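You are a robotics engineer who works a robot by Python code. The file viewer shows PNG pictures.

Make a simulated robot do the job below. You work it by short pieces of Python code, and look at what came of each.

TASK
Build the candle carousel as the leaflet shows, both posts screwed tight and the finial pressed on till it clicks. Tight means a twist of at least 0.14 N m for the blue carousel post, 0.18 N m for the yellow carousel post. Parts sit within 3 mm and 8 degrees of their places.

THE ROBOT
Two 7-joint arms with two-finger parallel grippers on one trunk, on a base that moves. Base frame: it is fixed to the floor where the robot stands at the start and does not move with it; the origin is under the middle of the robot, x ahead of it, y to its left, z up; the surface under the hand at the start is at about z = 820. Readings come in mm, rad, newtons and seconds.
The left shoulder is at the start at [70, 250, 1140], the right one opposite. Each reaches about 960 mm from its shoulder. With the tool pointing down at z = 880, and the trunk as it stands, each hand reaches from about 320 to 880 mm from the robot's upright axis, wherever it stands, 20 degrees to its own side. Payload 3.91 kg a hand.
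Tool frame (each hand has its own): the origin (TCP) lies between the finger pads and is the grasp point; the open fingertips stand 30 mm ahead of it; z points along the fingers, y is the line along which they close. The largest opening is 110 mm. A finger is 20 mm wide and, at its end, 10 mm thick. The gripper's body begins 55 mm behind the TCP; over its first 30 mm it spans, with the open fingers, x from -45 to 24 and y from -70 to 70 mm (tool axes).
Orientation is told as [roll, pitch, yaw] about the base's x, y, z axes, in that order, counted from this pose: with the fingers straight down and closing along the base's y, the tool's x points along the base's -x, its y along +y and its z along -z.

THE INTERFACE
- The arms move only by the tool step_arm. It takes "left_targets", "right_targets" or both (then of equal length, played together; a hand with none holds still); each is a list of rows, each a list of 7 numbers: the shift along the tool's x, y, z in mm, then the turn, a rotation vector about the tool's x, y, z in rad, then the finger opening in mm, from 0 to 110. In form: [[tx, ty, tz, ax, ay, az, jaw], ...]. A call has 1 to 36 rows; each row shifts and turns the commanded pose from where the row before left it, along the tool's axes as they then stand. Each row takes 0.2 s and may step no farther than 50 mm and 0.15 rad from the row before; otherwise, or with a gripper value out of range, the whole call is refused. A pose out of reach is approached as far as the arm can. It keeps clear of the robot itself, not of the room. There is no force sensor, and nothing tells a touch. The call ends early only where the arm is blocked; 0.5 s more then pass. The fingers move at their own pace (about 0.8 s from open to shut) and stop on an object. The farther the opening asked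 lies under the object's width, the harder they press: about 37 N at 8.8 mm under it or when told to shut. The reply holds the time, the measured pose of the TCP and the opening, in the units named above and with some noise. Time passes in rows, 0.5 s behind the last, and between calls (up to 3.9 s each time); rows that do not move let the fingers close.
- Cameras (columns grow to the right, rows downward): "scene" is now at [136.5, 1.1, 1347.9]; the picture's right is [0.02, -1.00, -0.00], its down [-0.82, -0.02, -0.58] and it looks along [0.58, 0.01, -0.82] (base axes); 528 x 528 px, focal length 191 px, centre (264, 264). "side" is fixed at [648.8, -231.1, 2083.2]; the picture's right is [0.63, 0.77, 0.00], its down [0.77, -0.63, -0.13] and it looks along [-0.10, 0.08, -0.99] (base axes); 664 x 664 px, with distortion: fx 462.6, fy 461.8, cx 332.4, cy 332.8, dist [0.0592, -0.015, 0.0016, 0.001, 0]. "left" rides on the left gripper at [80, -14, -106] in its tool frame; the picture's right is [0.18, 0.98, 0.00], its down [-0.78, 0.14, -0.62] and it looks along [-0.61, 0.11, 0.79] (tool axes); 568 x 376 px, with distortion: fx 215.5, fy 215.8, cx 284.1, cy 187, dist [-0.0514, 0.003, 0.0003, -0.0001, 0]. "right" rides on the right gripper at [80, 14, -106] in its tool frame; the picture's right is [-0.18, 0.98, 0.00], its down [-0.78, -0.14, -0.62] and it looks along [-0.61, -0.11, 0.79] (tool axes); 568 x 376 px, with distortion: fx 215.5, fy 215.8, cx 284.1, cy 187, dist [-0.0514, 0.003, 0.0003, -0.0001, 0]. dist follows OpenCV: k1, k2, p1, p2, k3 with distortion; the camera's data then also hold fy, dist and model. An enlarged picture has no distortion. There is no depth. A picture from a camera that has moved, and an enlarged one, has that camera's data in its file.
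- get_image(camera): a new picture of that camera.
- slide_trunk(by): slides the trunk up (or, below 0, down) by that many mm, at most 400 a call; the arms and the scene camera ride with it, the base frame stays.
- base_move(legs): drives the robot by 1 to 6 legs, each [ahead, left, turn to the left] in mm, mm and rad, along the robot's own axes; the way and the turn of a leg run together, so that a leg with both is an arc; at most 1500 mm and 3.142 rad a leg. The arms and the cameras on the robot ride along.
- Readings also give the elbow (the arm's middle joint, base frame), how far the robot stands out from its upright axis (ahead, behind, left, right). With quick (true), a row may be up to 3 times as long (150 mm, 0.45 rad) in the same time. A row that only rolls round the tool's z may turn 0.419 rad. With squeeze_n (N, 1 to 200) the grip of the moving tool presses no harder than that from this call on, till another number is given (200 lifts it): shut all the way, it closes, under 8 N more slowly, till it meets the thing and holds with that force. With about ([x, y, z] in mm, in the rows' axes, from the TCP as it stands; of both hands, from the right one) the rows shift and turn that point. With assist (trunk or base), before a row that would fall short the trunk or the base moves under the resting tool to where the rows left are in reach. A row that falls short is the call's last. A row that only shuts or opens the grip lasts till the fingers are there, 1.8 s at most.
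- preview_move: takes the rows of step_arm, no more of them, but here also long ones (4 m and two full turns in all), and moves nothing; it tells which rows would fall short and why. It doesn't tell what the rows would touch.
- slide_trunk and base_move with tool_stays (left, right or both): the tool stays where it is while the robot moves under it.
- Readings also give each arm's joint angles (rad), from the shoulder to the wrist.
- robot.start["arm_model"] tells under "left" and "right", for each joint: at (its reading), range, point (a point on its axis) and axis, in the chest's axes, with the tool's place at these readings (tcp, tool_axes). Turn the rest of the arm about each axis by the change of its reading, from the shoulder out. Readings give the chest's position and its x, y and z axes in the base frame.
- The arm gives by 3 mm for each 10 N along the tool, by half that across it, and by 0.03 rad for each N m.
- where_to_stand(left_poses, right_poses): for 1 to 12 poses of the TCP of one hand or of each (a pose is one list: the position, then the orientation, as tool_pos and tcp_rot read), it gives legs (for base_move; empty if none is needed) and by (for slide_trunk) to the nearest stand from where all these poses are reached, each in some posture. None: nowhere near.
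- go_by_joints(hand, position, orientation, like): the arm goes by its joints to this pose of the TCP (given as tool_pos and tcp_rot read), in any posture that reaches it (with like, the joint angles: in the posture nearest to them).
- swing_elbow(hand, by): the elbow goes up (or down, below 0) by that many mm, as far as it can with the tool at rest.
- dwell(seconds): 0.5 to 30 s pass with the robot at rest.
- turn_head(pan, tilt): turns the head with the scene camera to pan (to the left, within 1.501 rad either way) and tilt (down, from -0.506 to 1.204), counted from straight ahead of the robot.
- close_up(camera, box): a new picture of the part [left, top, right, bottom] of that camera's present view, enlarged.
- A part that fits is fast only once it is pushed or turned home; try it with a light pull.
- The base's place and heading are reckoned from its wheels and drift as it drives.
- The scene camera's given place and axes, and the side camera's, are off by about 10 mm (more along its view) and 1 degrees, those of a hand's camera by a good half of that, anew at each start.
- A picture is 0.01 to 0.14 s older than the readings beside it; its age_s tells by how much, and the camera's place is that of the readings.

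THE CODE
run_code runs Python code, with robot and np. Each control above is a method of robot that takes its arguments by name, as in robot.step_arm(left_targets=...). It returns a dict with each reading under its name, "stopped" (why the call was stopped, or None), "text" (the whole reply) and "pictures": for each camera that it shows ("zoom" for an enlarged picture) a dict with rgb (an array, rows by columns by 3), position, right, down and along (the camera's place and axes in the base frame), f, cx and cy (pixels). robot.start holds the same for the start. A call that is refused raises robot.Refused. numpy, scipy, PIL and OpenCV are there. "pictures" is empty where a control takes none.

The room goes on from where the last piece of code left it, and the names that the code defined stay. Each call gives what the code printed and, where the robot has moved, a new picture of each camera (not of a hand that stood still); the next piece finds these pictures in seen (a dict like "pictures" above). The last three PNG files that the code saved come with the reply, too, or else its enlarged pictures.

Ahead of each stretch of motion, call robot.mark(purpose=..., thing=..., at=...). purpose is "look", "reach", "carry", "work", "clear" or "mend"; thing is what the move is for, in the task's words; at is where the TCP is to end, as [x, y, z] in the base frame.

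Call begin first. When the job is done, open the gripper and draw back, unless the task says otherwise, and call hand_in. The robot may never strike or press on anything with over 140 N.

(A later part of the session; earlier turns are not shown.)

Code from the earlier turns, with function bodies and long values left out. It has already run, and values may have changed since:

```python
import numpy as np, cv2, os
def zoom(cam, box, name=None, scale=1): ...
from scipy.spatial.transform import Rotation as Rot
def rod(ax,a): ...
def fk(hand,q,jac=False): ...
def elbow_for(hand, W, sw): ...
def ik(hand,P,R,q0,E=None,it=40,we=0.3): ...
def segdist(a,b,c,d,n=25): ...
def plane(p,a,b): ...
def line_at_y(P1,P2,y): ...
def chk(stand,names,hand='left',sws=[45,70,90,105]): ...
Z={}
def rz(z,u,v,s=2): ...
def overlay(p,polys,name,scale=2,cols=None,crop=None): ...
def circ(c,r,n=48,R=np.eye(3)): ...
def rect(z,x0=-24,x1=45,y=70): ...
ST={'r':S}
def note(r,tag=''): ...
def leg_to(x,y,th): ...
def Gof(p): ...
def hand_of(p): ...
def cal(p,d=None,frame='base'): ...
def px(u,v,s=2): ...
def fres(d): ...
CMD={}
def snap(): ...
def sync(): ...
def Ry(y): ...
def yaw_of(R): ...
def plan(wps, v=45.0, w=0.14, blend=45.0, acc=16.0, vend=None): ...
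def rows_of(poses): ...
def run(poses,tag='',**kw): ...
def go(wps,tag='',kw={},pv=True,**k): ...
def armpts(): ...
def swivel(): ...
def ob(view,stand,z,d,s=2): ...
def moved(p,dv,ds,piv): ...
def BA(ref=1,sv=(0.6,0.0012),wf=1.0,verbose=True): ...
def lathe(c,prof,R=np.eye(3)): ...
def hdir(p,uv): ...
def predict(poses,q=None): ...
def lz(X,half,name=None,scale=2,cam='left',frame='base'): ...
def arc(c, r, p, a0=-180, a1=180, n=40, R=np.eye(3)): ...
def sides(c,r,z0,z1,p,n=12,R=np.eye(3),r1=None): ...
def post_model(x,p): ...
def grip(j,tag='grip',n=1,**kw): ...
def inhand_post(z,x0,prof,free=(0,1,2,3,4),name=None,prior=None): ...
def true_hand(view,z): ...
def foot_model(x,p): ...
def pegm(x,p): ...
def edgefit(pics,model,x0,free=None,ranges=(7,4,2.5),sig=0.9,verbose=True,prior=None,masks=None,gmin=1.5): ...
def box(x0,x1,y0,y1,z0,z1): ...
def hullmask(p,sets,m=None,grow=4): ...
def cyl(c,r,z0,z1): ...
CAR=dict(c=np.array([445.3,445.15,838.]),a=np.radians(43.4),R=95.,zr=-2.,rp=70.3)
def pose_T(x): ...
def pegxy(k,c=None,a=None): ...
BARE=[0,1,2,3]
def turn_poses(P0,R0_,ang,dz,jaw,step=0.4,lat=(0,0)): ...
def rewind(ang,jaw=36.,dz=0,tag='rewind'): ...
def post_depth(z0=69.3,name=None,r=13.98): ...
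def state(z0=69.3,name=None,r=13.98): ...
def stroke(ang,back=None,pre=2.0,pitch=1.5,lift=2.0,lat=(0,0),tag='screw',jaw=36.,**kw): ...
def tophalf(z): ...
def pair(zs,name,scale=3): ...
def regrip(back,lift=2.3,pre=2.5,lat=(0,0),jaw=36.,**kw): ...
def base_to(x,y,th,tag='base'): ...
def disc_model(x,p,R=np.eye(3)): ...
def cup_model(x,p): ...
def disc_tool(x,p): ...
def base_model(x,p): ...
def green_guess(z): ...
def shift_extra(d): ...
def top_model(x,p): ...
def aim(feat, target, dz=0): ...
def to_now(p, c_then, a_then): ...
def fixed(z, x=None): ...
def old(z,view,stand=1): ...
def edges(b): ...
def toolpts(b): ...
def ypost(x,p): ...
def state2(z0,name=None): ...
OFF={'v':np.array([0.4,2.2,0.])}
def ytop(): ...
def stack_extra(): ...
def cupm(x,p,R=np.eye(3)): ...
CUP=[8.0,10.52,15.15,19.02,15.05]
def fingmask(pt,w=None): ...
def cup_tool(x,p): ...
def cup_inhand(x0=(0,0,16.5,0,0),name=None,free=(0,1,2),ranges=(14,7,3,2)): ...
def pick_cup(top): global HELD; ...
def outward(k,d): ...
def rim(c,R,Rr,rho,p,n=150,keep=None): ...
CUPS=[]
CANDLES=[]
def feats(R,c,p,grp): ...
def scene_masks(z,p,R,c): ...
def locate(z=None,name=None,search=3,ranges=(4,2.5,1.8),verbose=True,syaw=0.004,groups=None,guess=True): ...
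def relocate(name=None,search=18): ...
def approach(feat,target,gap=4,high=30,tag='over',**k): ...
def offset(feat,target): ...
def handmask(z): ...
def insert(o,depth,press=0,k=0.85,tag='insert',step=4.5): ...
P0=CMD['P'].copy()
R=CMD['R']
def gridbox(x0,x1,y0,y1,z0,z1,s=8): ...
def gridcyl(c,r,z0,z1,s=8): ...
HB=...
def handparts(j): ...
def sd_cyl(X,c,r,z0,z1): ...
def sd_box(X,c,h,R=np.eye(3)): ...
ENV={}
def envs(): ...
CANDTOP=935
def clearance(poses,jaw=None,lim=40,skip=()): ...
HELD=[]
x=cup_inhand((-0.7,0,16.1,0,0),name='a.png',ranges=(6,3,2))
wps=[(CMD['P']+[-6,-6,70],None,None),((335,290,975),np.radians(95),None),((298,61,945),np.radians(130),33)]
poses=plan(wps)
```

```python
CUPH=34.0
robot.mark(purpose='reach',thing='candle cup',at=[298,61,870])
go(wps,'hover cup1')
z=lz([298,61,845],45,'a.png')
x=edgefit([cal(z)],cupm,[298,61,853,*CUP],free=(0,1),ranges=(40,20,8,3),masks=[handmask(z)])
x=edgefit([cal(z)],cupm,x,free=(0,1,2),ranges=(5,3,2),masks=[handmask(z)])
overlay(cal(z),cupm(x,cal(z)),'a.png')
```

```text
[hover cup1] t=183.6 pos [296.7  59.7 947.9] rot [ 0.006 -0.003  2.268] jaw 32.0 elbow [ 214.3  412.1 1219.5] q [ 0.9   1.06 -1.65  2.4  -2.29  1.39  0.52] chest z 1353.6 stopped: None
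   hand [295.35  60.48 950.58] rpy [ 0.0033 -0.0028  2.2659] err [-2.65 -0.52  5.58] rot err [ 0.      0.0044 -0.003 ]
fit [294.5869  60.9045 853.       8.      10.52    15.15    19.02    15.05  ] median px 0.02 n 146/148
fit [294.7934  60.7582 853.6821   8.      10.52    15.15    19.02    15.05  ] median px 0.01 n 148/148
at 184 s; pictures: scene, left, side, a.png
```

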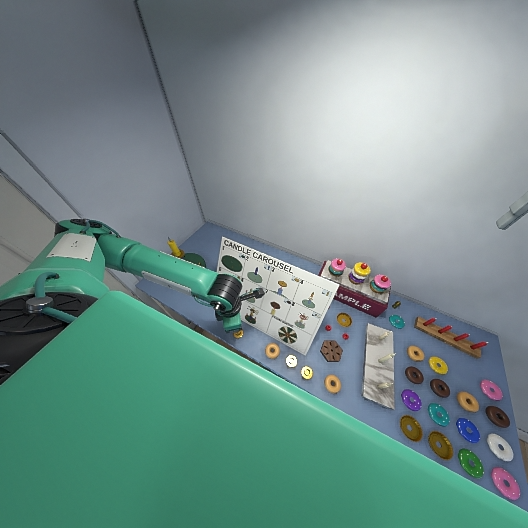

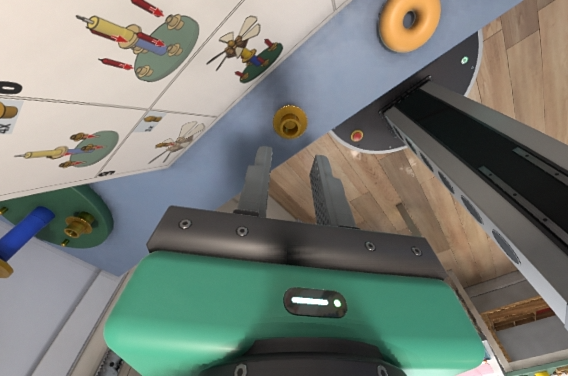

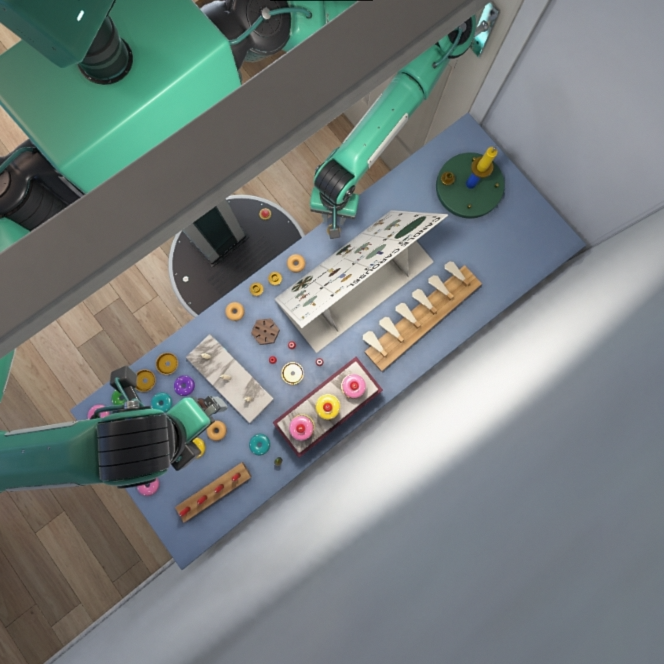

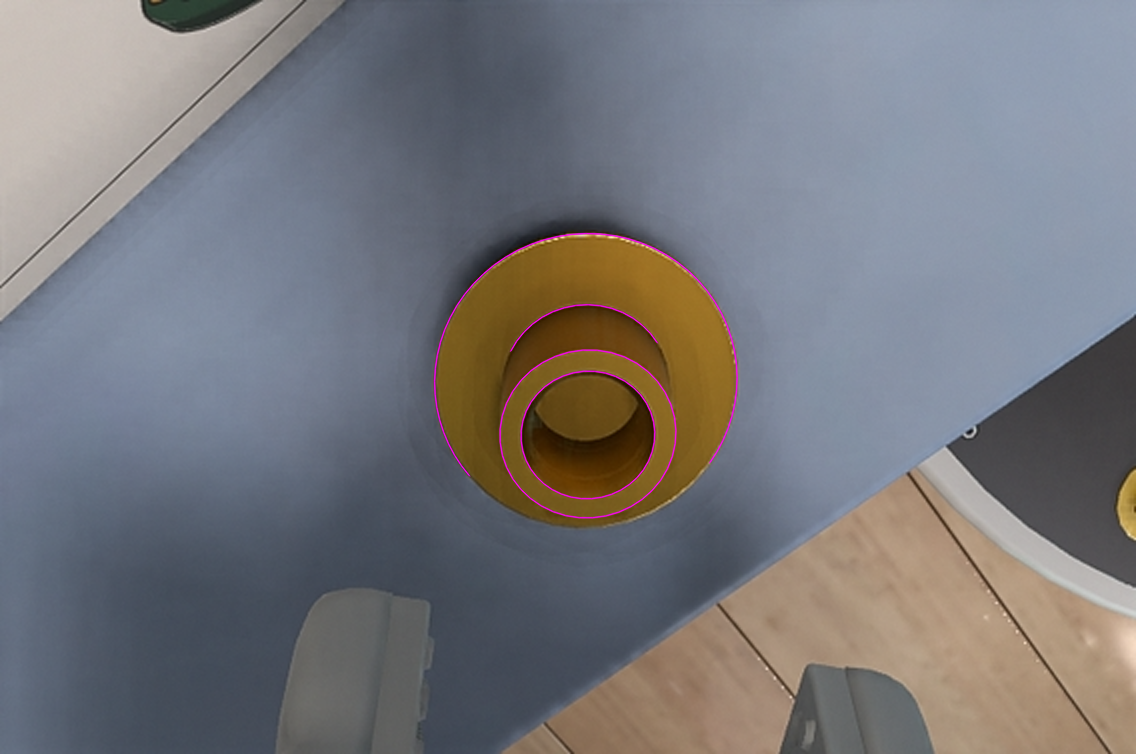

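```python
print(hand_of(z)[0],ST['P']); top1=x[:3]+ST['P']-hand_of(z)[0]
Z['lf9']=zoom('left',[130,100,225,165],'a.png',2)
Z['lf10']=zoom('left',[200,5,320,85],'b.png',2)
Z['lf6']=zoom('left',[70,0,220,95],'c.png',2)
```

```text
[295.35  60.48 950.58] [295.35  60.48 950.58]
at 184 s; pictures: a.png, b.png, c.png
```

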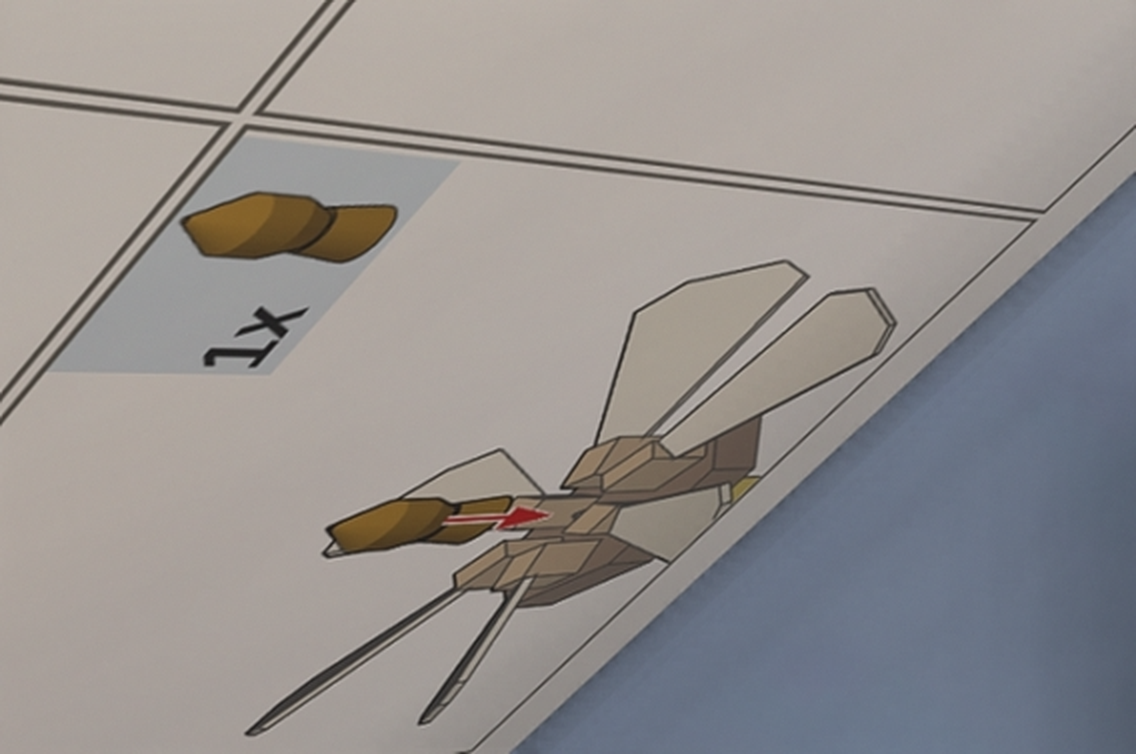

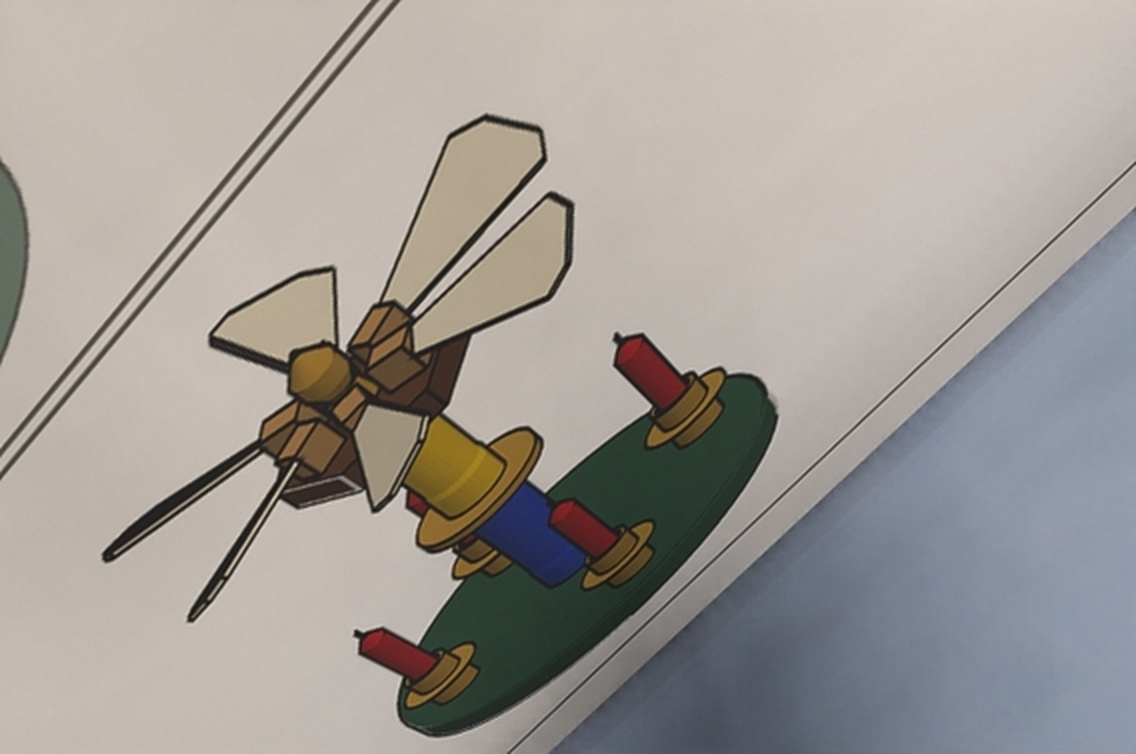

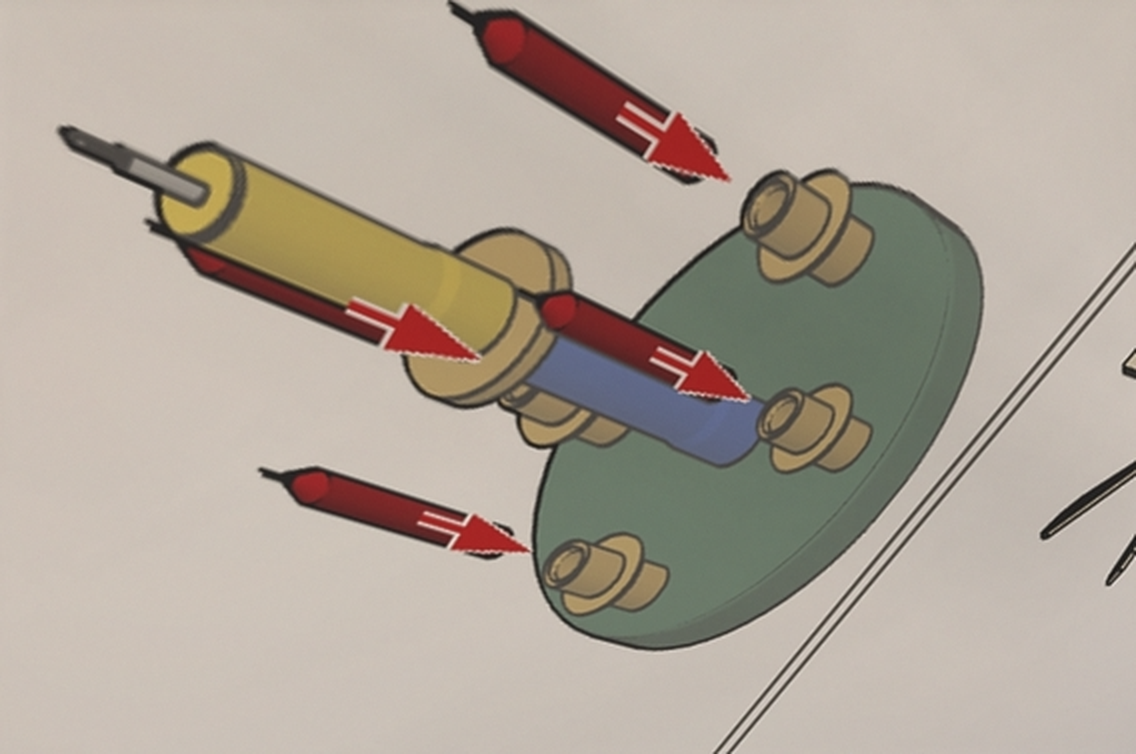

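```python
robot.mark(purpose='reach',thing='candle cup',at=[float(v) for v in top1+[0,0,16.5]])
xc=pick_cup(top1)
```

```text
[at cup] t=185.2 pos [297.2  59.1 868.4] rot [ 0.006 -0.001  2.266] jaw 32.0 elbow [ 215.9  396.7 1188. ] q [ 0.8   0.99 -1.72  2.23 -2.43  1.25  0.5 ] chest z 1355.0 stopped: None
   hand [295.43  59.43 870.91] rpy [ 0.0041 -0.0019  2.2662] err [-2.02 -1.86  6.31] rot err [-0.0012  0.0044 -0.0027]
fit [ 0.0533 -0.2212 15.8588  0.      0.    ] median px 0.18 n 123/148
[grip cup] t=186.2 pos [296.8  59.1 868.3] rot [0.004 0.001 2.271] jaw 20.3 elbow [ 211.7  397.4 1190.9] q [ 0.8   1.   -1.72  2.23 -2.43  1.25  0.51] chest z 1354.9 stopped: None
   hand [295.63  59.98 868.8 ] rpy [ 0.0034 -0.0006  2.2709] err [-1.82 -1.31  4.19] rot err [-0.0018  0.003   0.0019]
fit [ 0.1926 -0.0616 15.9252  0.      0.    ] median px 0.14 n 95/148
at 186 s; pictures: scene, left, side, a.png
```

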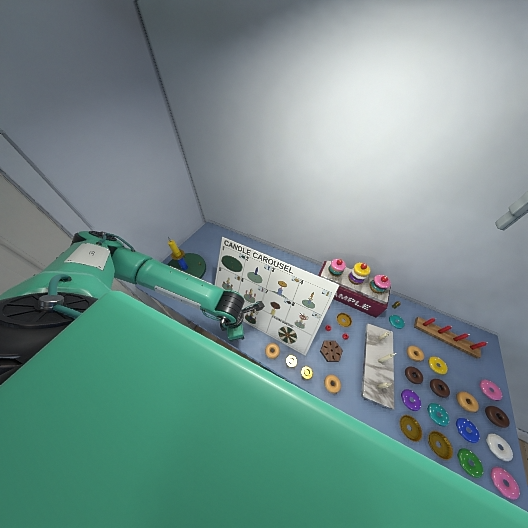

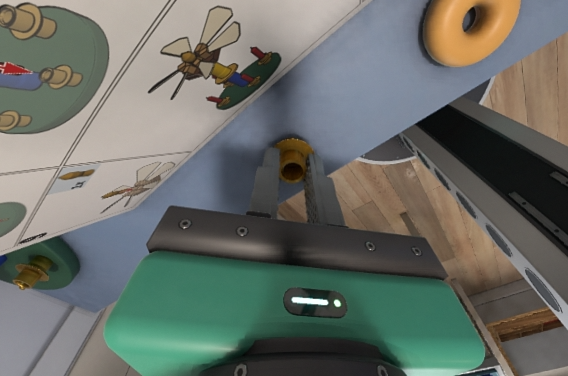

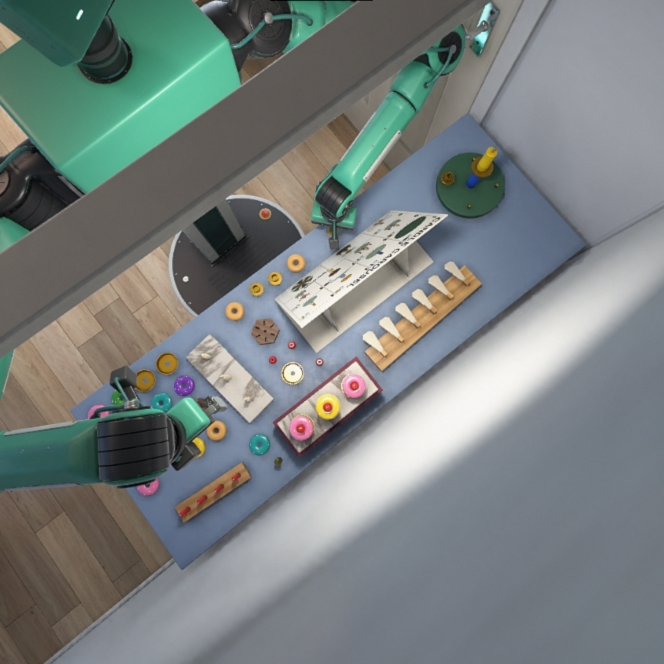

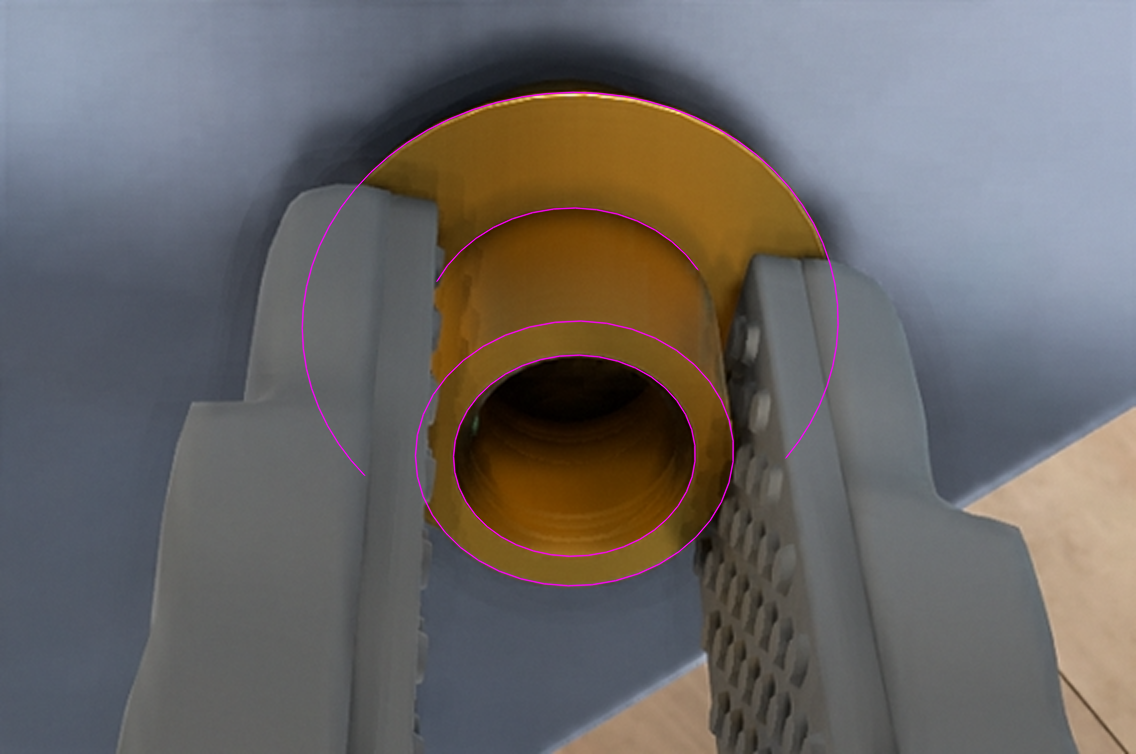

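```python
CB=np.array([xc[0],0,xc[2]+34.0])
hv=outward(3,10); hv[2]=985
wps=[(CMD['P']+[0,10,70],None,None),((335,290,1000),np.radians(140),None),((440,345,1005),None,None),(hv,None,None)]
poses=plan(wps); clearance(poses); predict(poses)
for yw in (100,115,133,140,150,165):
    sv=dict(CMD); CMD['P']=np.r_[pegxy(3)[:2],985]; CMD['R']=Ry(np.radians(yw)); print(yw,end=' '); clearance([(np.r_[pegxy(3)[:2],888],CMD['R'],32)],lim=25); CMD.update(sv)
```

```text
clearance (13 rows): cam-leaflet 25@0; box-post 30@11; fing-leaflet 30@0; held-leaflet 32@0; held-post 36@12
predict: end q [ 1.12  1.32 -1.49  1.58 -1.69  1.22 -0.45] err 0.0 elbow [ 155.46  454.4  1305.11] leaflet clearance end 185 min 173 q7 range -0.45 0.5
100 clearance (1 rows): box-post 6@0; body-post 9@0; wrist-post 19@0; fing-post 20@0; held-post 24@0
115 clearance (1 rows): box-post 6@0; body-post 15@0; wrist-post 19@0; held-post 24@0
133 clearance (1 rows): box-post 6@0; body-post 19@0; wrist-post 19@0; held-post 24@0
140 clearance (1 rows): box-post 6@0; body-post 19@0; wrist-post 19@0; held-post 24@0
150 clearance (1 rows): box-post 6@0; body-post 16@0; wrist-post 19@0; held-post 24@0
165 clearance (1 rows): box-post 6@0; body-post 10@0; wrist-post 19@0; fing-post 22@0; held-post 24@0
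at 186 s; pictures: none, as the robot has not moved
```

```python
def peg_top(k): return pegxy(k)+[0,0,11]
robot.mark(purpose='carry',thing='candle cup',at=[float(v) for v in pegxy(3)+[0,0,CB[2]]])
go(wps,'hover peg')
OFF['v']=np.zeros(3); locate(name='b.png',search=5)
x=cup_inhand(xc,name='a.png',ranges=(6,3,2))
```

```text
[hover peg] t=189.2 pos [496.1 387.9 986. ] rot [ 0.006 -0.004  2.445] jaw 20.2 elbow [ 154.4  454.6 1304.7] q [ 1.11  1.33 -1.47  1.6  -1.7   1.23 -0.44] chest z 1355.4 stopped: None
   hand [495.23 388.09 987.31] rpy [ 0.0042 -0.0044  2.4445] err [-0.96 -0.76  2.31] rot err [-0.0004  0.0061  0.001 ]
  true hand [497.59 387.16 985.52]  minus cmd [ 1.4  -1.69  0.52] rot-cmd [ 0.0014  0.0058 -0.0011] | fit z 839.70 tilt -0.0018 0.0003
fit [ 0.2271 -0.0869 15.873   0.      0.    ] median px 0.19 n 92/148
at 189 s; pictures: scene, left, side, b.png, a.png
```

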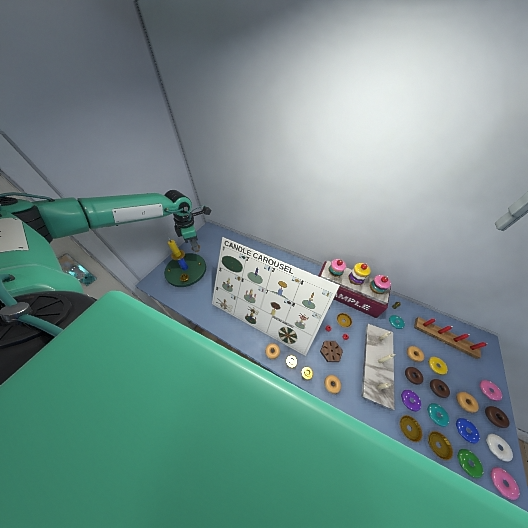

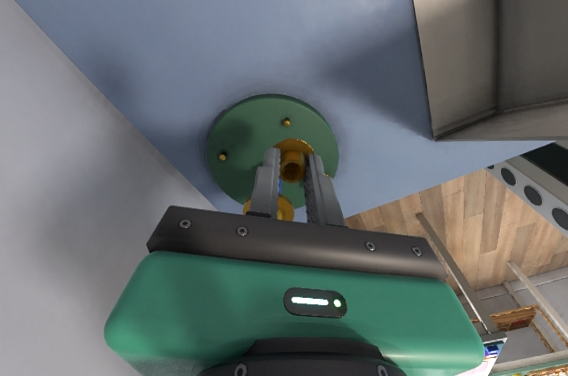

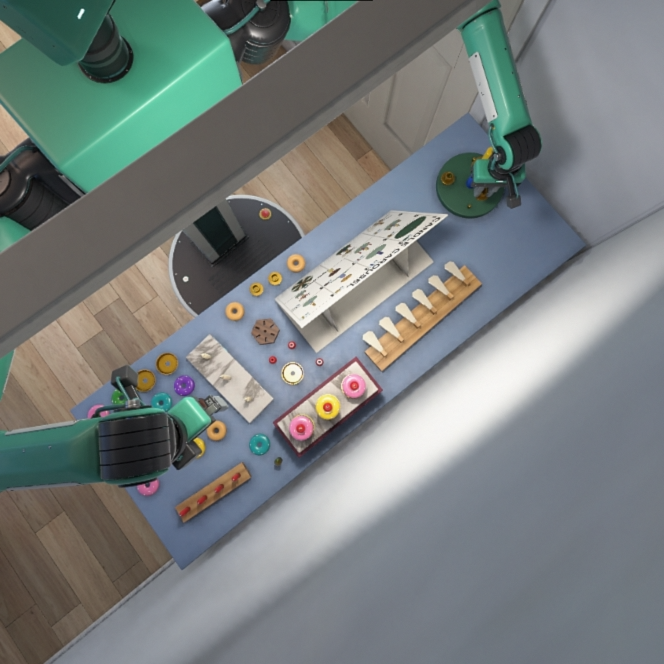

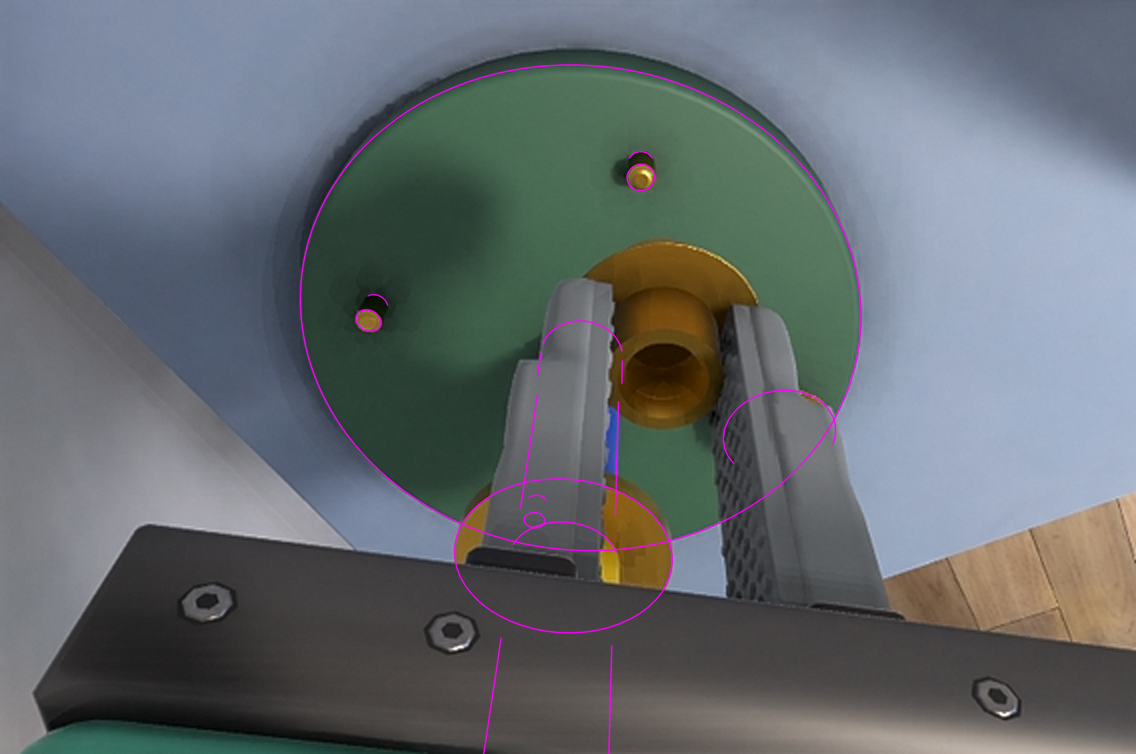

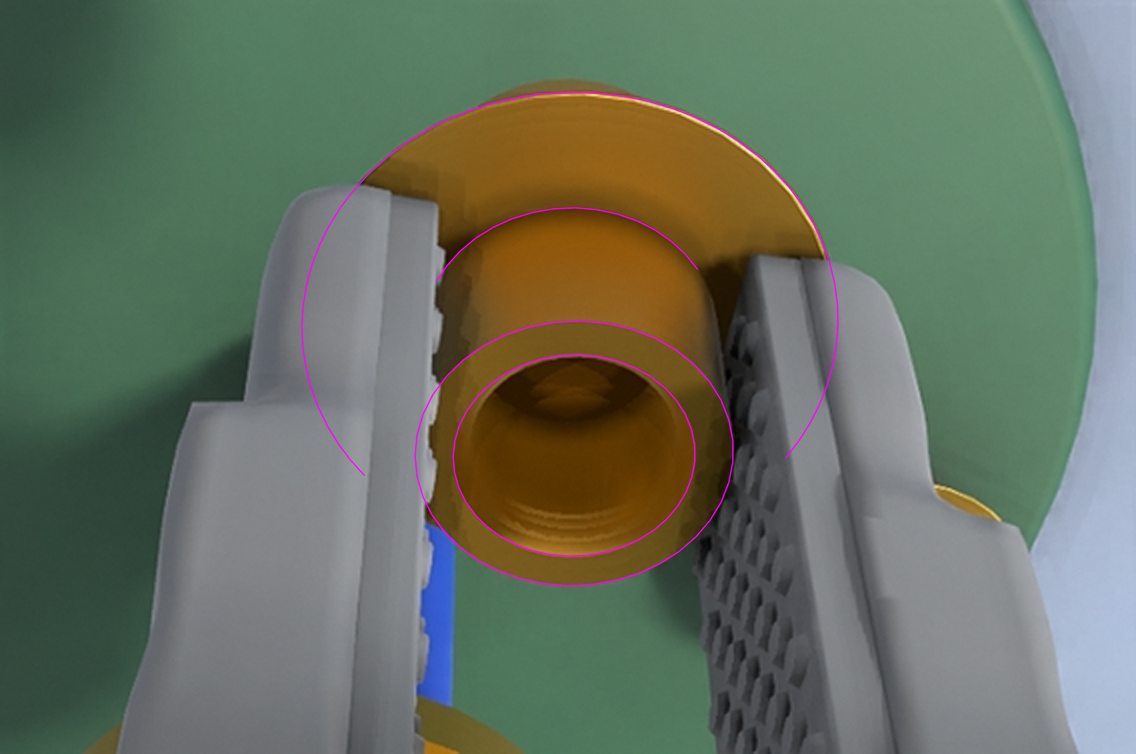

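```python
def seat_cup(k):
    approach(CB,peg_top(k),gap=4); locate(name='b.png'); o=offset(CB,peg_top(k))
    if np.hypot(*o[:2])>2.5 or not 1.5<o[2]<7: print('NOT INSERTED'); return
    insert(o,11,press=3); locate(name='b.png'); x=cup_inhand(xc,name='a.png',ranges=(6,3,2))
    t=ST['Th']+ST['Rt']@x[:3]-pegxy(k); print('cup top',t); return t
t=seat_cup(3)
```

```text
[over] t=190.6 pos [487.8 396.9 904.9] rot [ 0.004 -0.004  2.445] jaw 20.2 elbow [ 165.1  444.9 1279.1] q [ 0.98  1.26 -1.51  1.49 -1.72  1.06 -0.47] chest z 1355.4 stopped: None
   hand [486.24 397.71 904.72] rpy [ 0.0022 -0.0037  2.4442] err [-1.79 -0.12  2.32] rot err [0.0006 0.0042 0.0008]
  true hand [488.43 396.42 903.73]  minus cmd [ 0.4  -1.41  1.33] rot-cmd [ 0.0012  0.0044 -0.0044] | fit z 838.96 tilt -0.0005 -0.0002
  feature minus target [-0.93  0.27  4.8 ]
[insert] t=192.1 pos [488.4 395.3 889.1] rot [ 0.004 -0.004  2.447] jaw 20.2 elbow [ 173.8  442.4 1274.1] q [ 0.96  1.24 -1.51  1.45 -1.72  1.04 -0.48] chest z 1356.3 stopped: None
   hand [486.2  395.91 888.44] rpy [ 0.004  -0.0035  2.4448] err [-2.62 -1.68  4.84] rot err [-0.0008  0.0053  0.0014]
  true hand [489.1  395.77 888.  ]  minus cmd [ 0.27 -1.83  4.41] rot-cmd [-0.0002  0.005  -0.0034] | fit z 838.42 tilt -0.0006 0.0003
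fit [ 0.2064 -0.0639 15.898   0.      0.    ] median px 0.23 n 92/148
cup top [-0.07 -0.4  34.11]
at 192 s; pictures: scene, left, side, b.png, a.png
```

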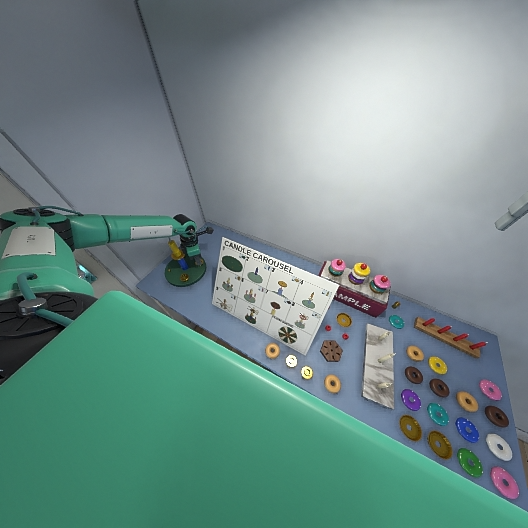

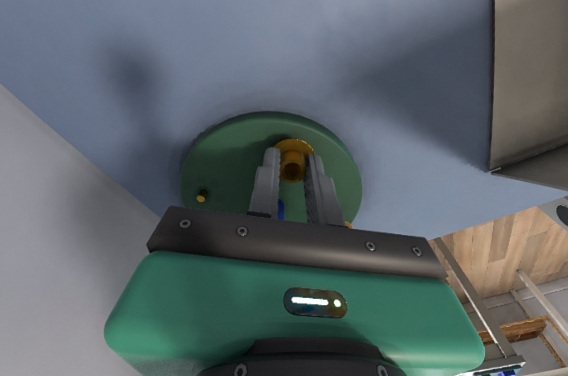

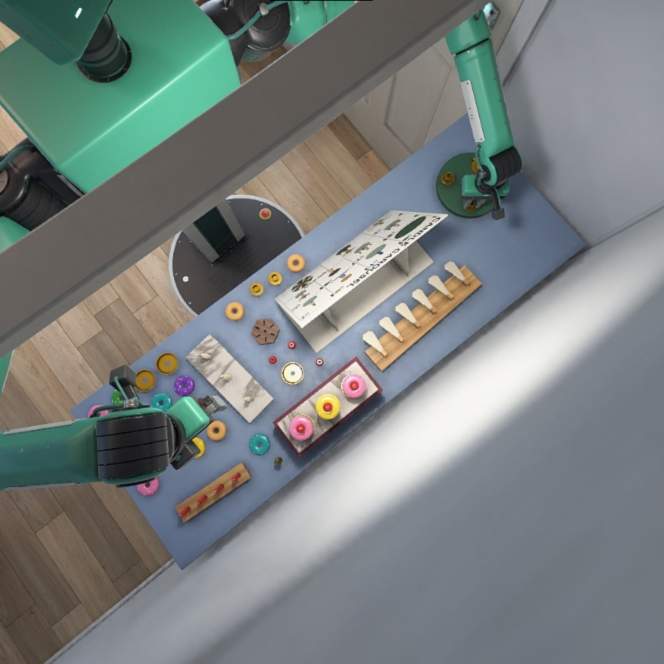

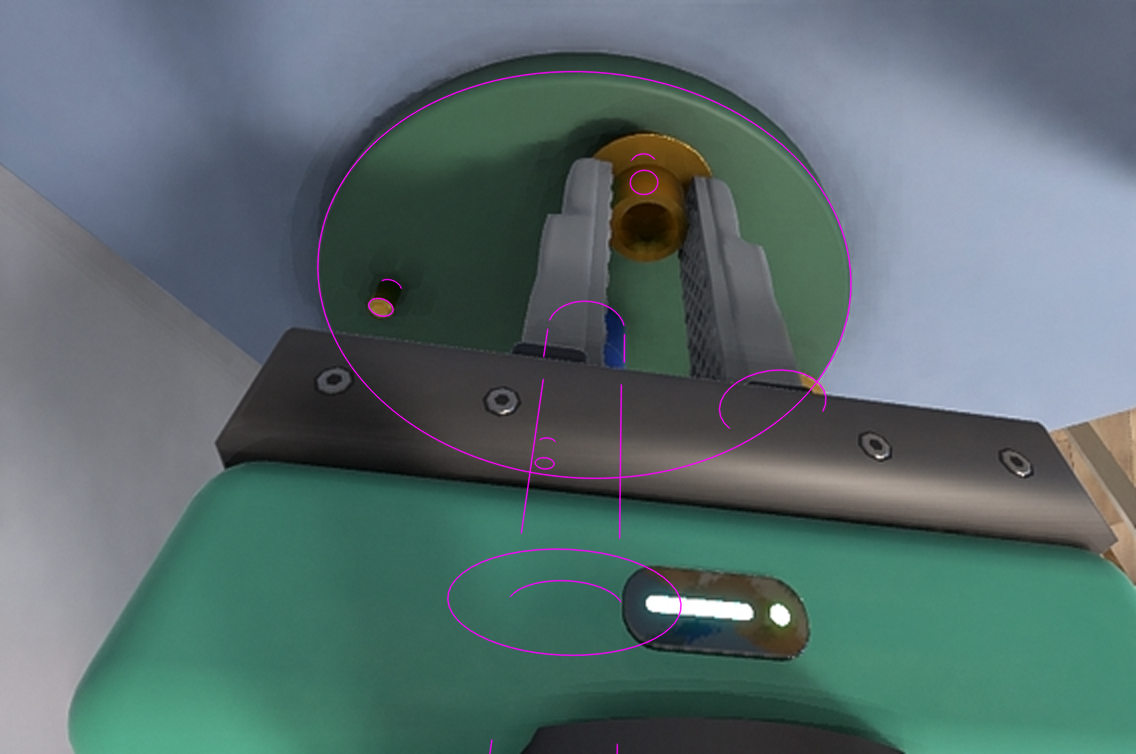

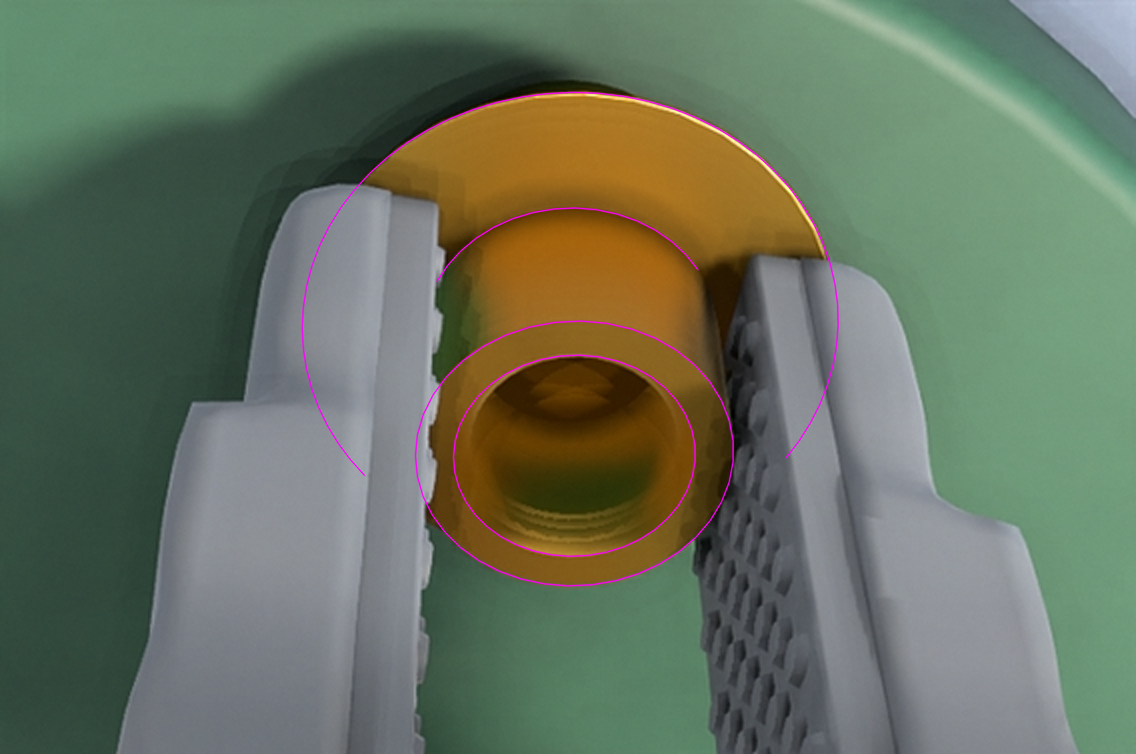

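```python
LEAF=np.array([423.,13,958])
_a=np.arctan(0.597); RL=np.array([[np.cos(_a),0,np.sin(_a)],[0,1,0],[-np.sin(_a),0,np.cos(_a)]])
ENV['leaflet']=lambda X:sd_box(X,LEAF,np.array([5,215,157]),RL)
def let_go(j=32,up=2.0):
    global HELD
    robot.mark(purpose='clear',thing=THING,at=[float(v) for v in CMD['P']+[0,0,70]])
    run([(CMD['P']+[0,0,up],CMD['R'],CMD['jaw']),(CMD['P']+[0,0,up],CMD['R'],j)],'open'); HELD=[]
THING='candle cup'
let_go(); BARE.remove(3); CUPS.append(3)
locate(); x=cup_inhand(xc,name='a.png',ranges=(8,3,2)); print('cup top',ST['Th']+ST['Rt']@x[:3]-pegxy(3))
wps=[(np.r_[outward(3,10)[:2],975],None,None),((430,335,1005),np.radians(150),None),((325,270,1005),np.radians(170),None),((295,-153,945),np.radians(230),33)]
poses=plan(wps); clearance(poses); predict(poses)
```

```text
[open] t=192.9 pos [489.2 397.  889.6] rot [ 0.006 -0.006  2.447] jaw 32.2 elbow [ 173.8  442.4 1274.1] q [ 0.96  1.24 -1.51  1.45 -1.71  1.04 -0.48] chest z 1356.0 stopped: None
   hand [488.48 396.44 888.53] rpy [ 0.0042 -0.0046  2.4453] err [-0.34 -1.16  2.93] rot err [-0.0003  0.0062  0.0019]
  true hand [490.2  396.22 887.84]  minus cmd [ 1.37 -1.38  2.24] rot-cmd [-0.0006  0.0058 -0.0053] | fit z 838.72 tilt 0.0003 0.0005
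fit [-0.4565  1.133  15.721   0.      0.    ] median px 0.16 n 122/148
cup top [-0.26 -0.44 34.13]
clearance (19 rows): fing-cup3 4@0; box-post 9@0; body-post 19@0; wrist-post 21@0; fing-post 31@0
predict: end q [ 0.76  0.4  -1.53  2.18 -2.35  1.75  2.54] err 0.0 elbow [ 315.98  213.42 1083.69] leaflet clearance end 192 min 170 q7 range -0.48 2.54
at 193 s; pictures: scene, left, side, a.png
```

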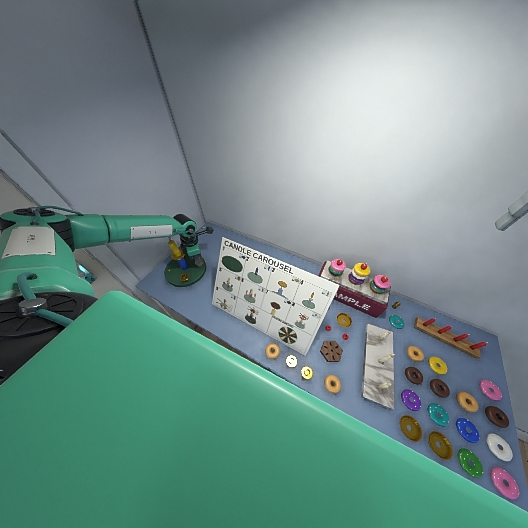

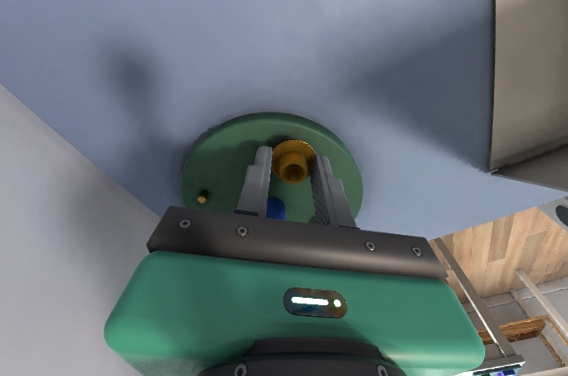

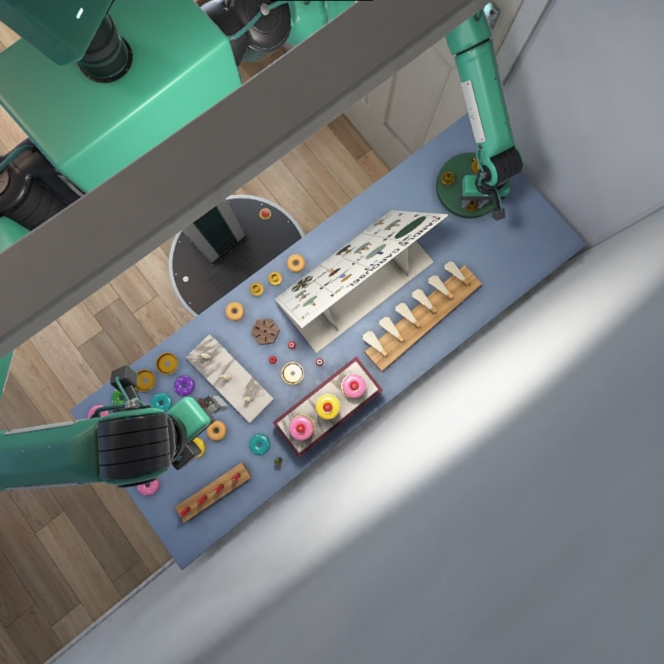

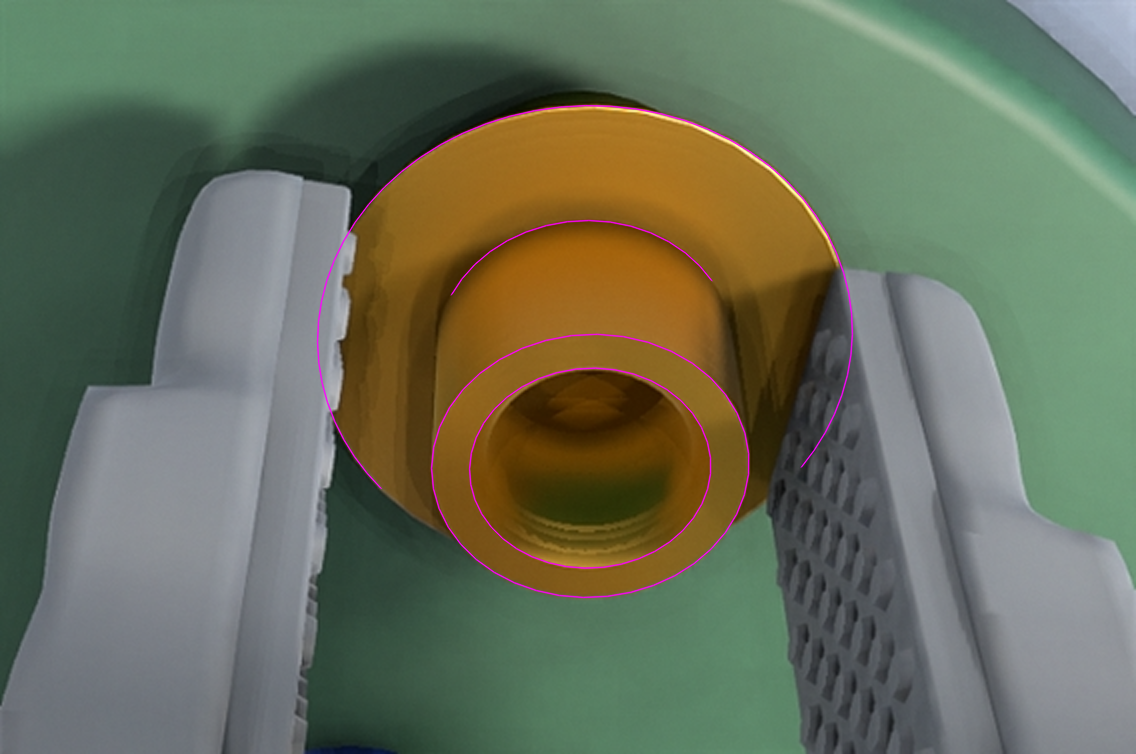

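```python
wps[-1]=((295,-153,945),np.radians(212),33)
robot.mark(purpose='reach',thing='candle cup',at=[295,-153,870])
go(wps,'hover cup2')
def find_cup(g):
    z=lz([g[0],g[1],845],45,'a.png')
    x=edgefit([cal(z)],cupm,[g[0],g[1],853.6,*CUP],free=(0,1),ranges=(40,20,8,3),masks=[handmask(z)])
    x=edgefit([cal(z)],cupm,x,free=(0,1,2),ranges=(5,3,2),masks=[handmask(z)])
    overlay(cal(z),cupm(x,cal(z)),'a.png'); return x[:3]+ST['P']-hand_of(z)[0]
top2=find_cup((295,-153))
```

```text
[hover cup2] t=197.8 pos [ 295.5 -153.9  948.2] rot [-0.007 -0.008 -2.584] jaw 32.2 elbow [ 330.   212.6 1096.8] q [ 0.81  0.4  -1.58  2.19 -2.31  1.72  2.27] chest z 1356.7 stopped: None
   hand [ 294.98 -152.76  949.3 ] rpy [-0.007  -0.0099 -2.5852] err [-0.02  0.24  4.3 ] rot err [ 0.0007  0.0121 -0.0022]
fit [ 298.774  -153.6359  853.6       8.       10.52     15.15     19.02     15.05  ] median px 0.23 n 145/148
fit [ 298.5919 -153.8169  852.8983    8.       10.52     15.15     19.02     15.05  ] median px 0.24 n 148/148
at 198 s; pictures: scene, left, side, a.png
```

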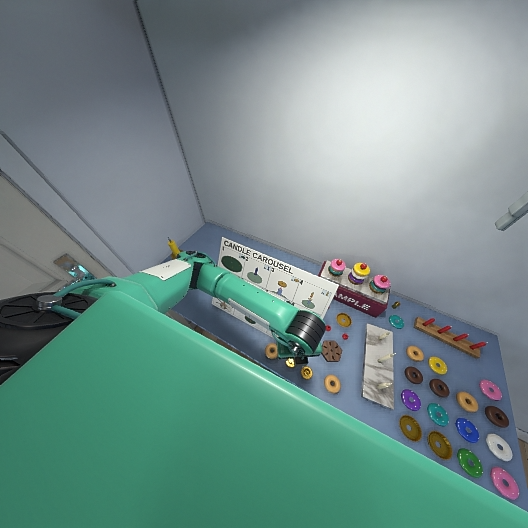

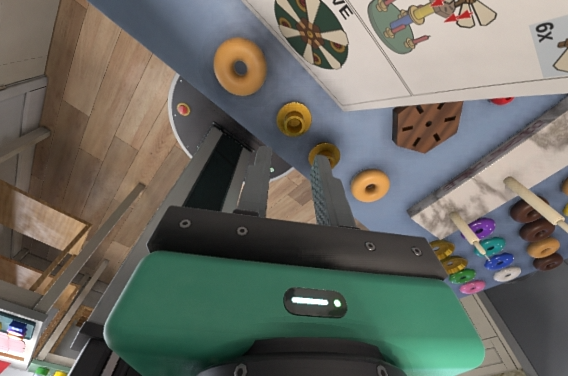

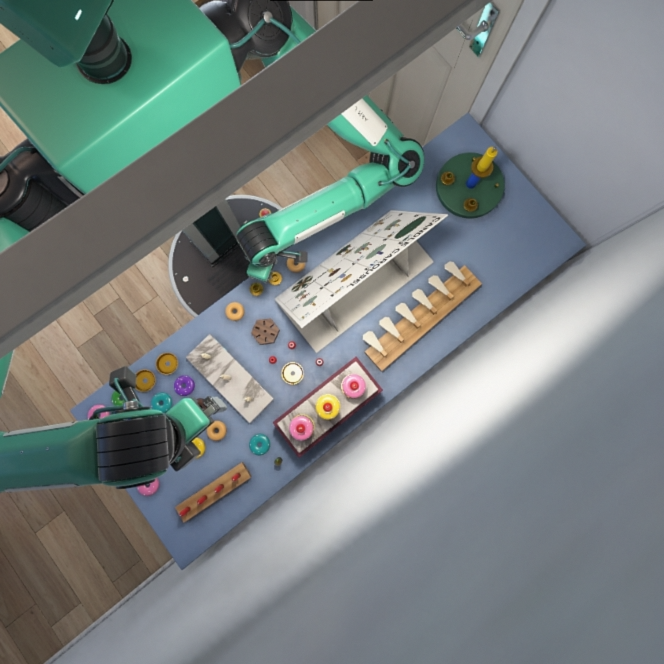

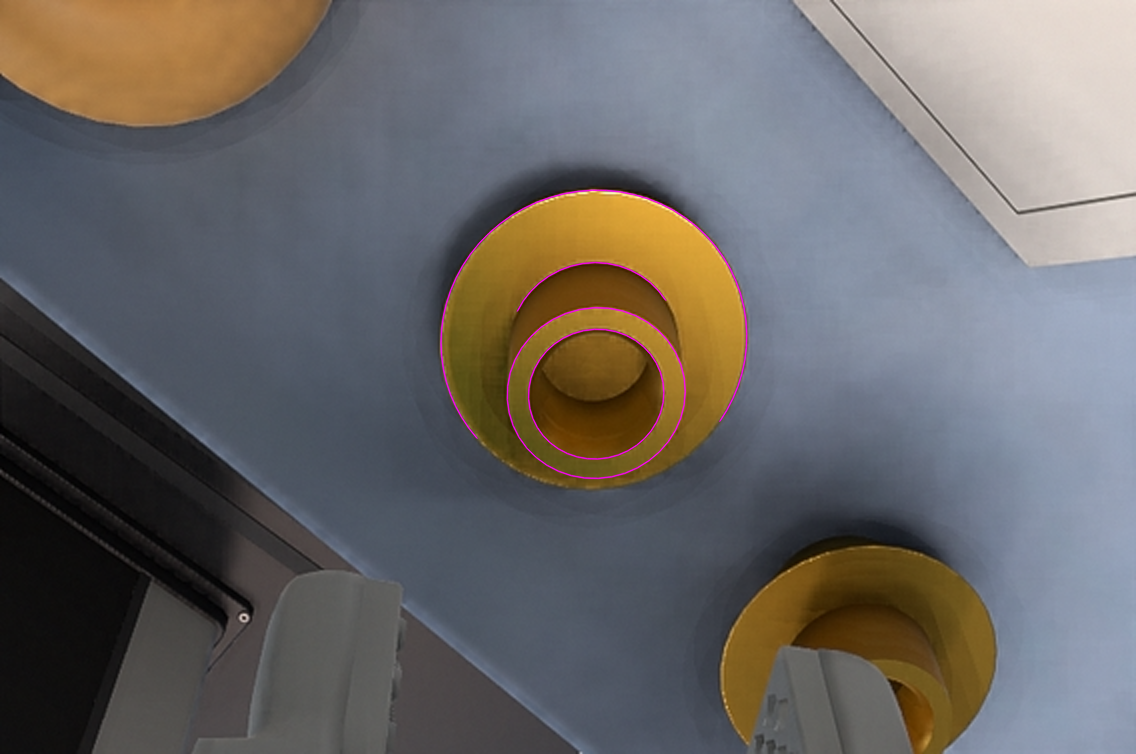

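```python
Z['hub1']=lz([400,-274,833],50,'c.png'); Z['cup3']=lz([290,-210,845],40)
Z['lf_above']=zoom('left',[255,0,365,73],'b.png',2)
robot.mark(purpose='reach',thing='candle cup',at=[float(v) for v in top2+[0,0,16.5]])
xc=pick_cup(top2)
```

```text
[at cup] t=199.2 pos [ 296.8 -155.8  870.8] rot [-0.007 -0.008 -2.584] jaw 32.2 elbow [ 308.7  213.3 1077.8] q [ 0.74  0.41 -1.66  2.04 -2.43  1.57  2.2 ] chest z 1356.9 stopped: None
   hand [ 295.34 -154.51  870.73] rpy [-0.0068 -0.0077 -2.5861] err [-3.27 -0.45  5.63] rot err [ 0.0017  0.0101 -0.003 ]
fit [-1.089   0.3898 18.8267  0.      0.    ] median px 0.50 n 99/148
[grip cup] t=200.3 pos [ 297.3 -156.9  871.7] rot [-0.003 -0.006 -2.585] jaw 19.4 elbow [ 307.5  216.2 1077.3] q [ 0.74  0.41 -1.66  2.04 -2.43  1.57  2.2 ] chest z 1356.9 stopped: None
   hand [ 295.58 -153.87  871.47] rpy [-0.0026 -0.0076 -2.5861] err [-3.03  0.18  6.38] rot err [-0.0018  0.0078 -0.003 ]
fit [ 4.5871 -0.9095 10.0323  0.      0.    ] median px 0.64 n 73/148
at 200 s; pictures: scene, left, side, c.png, b.png, a.png
```

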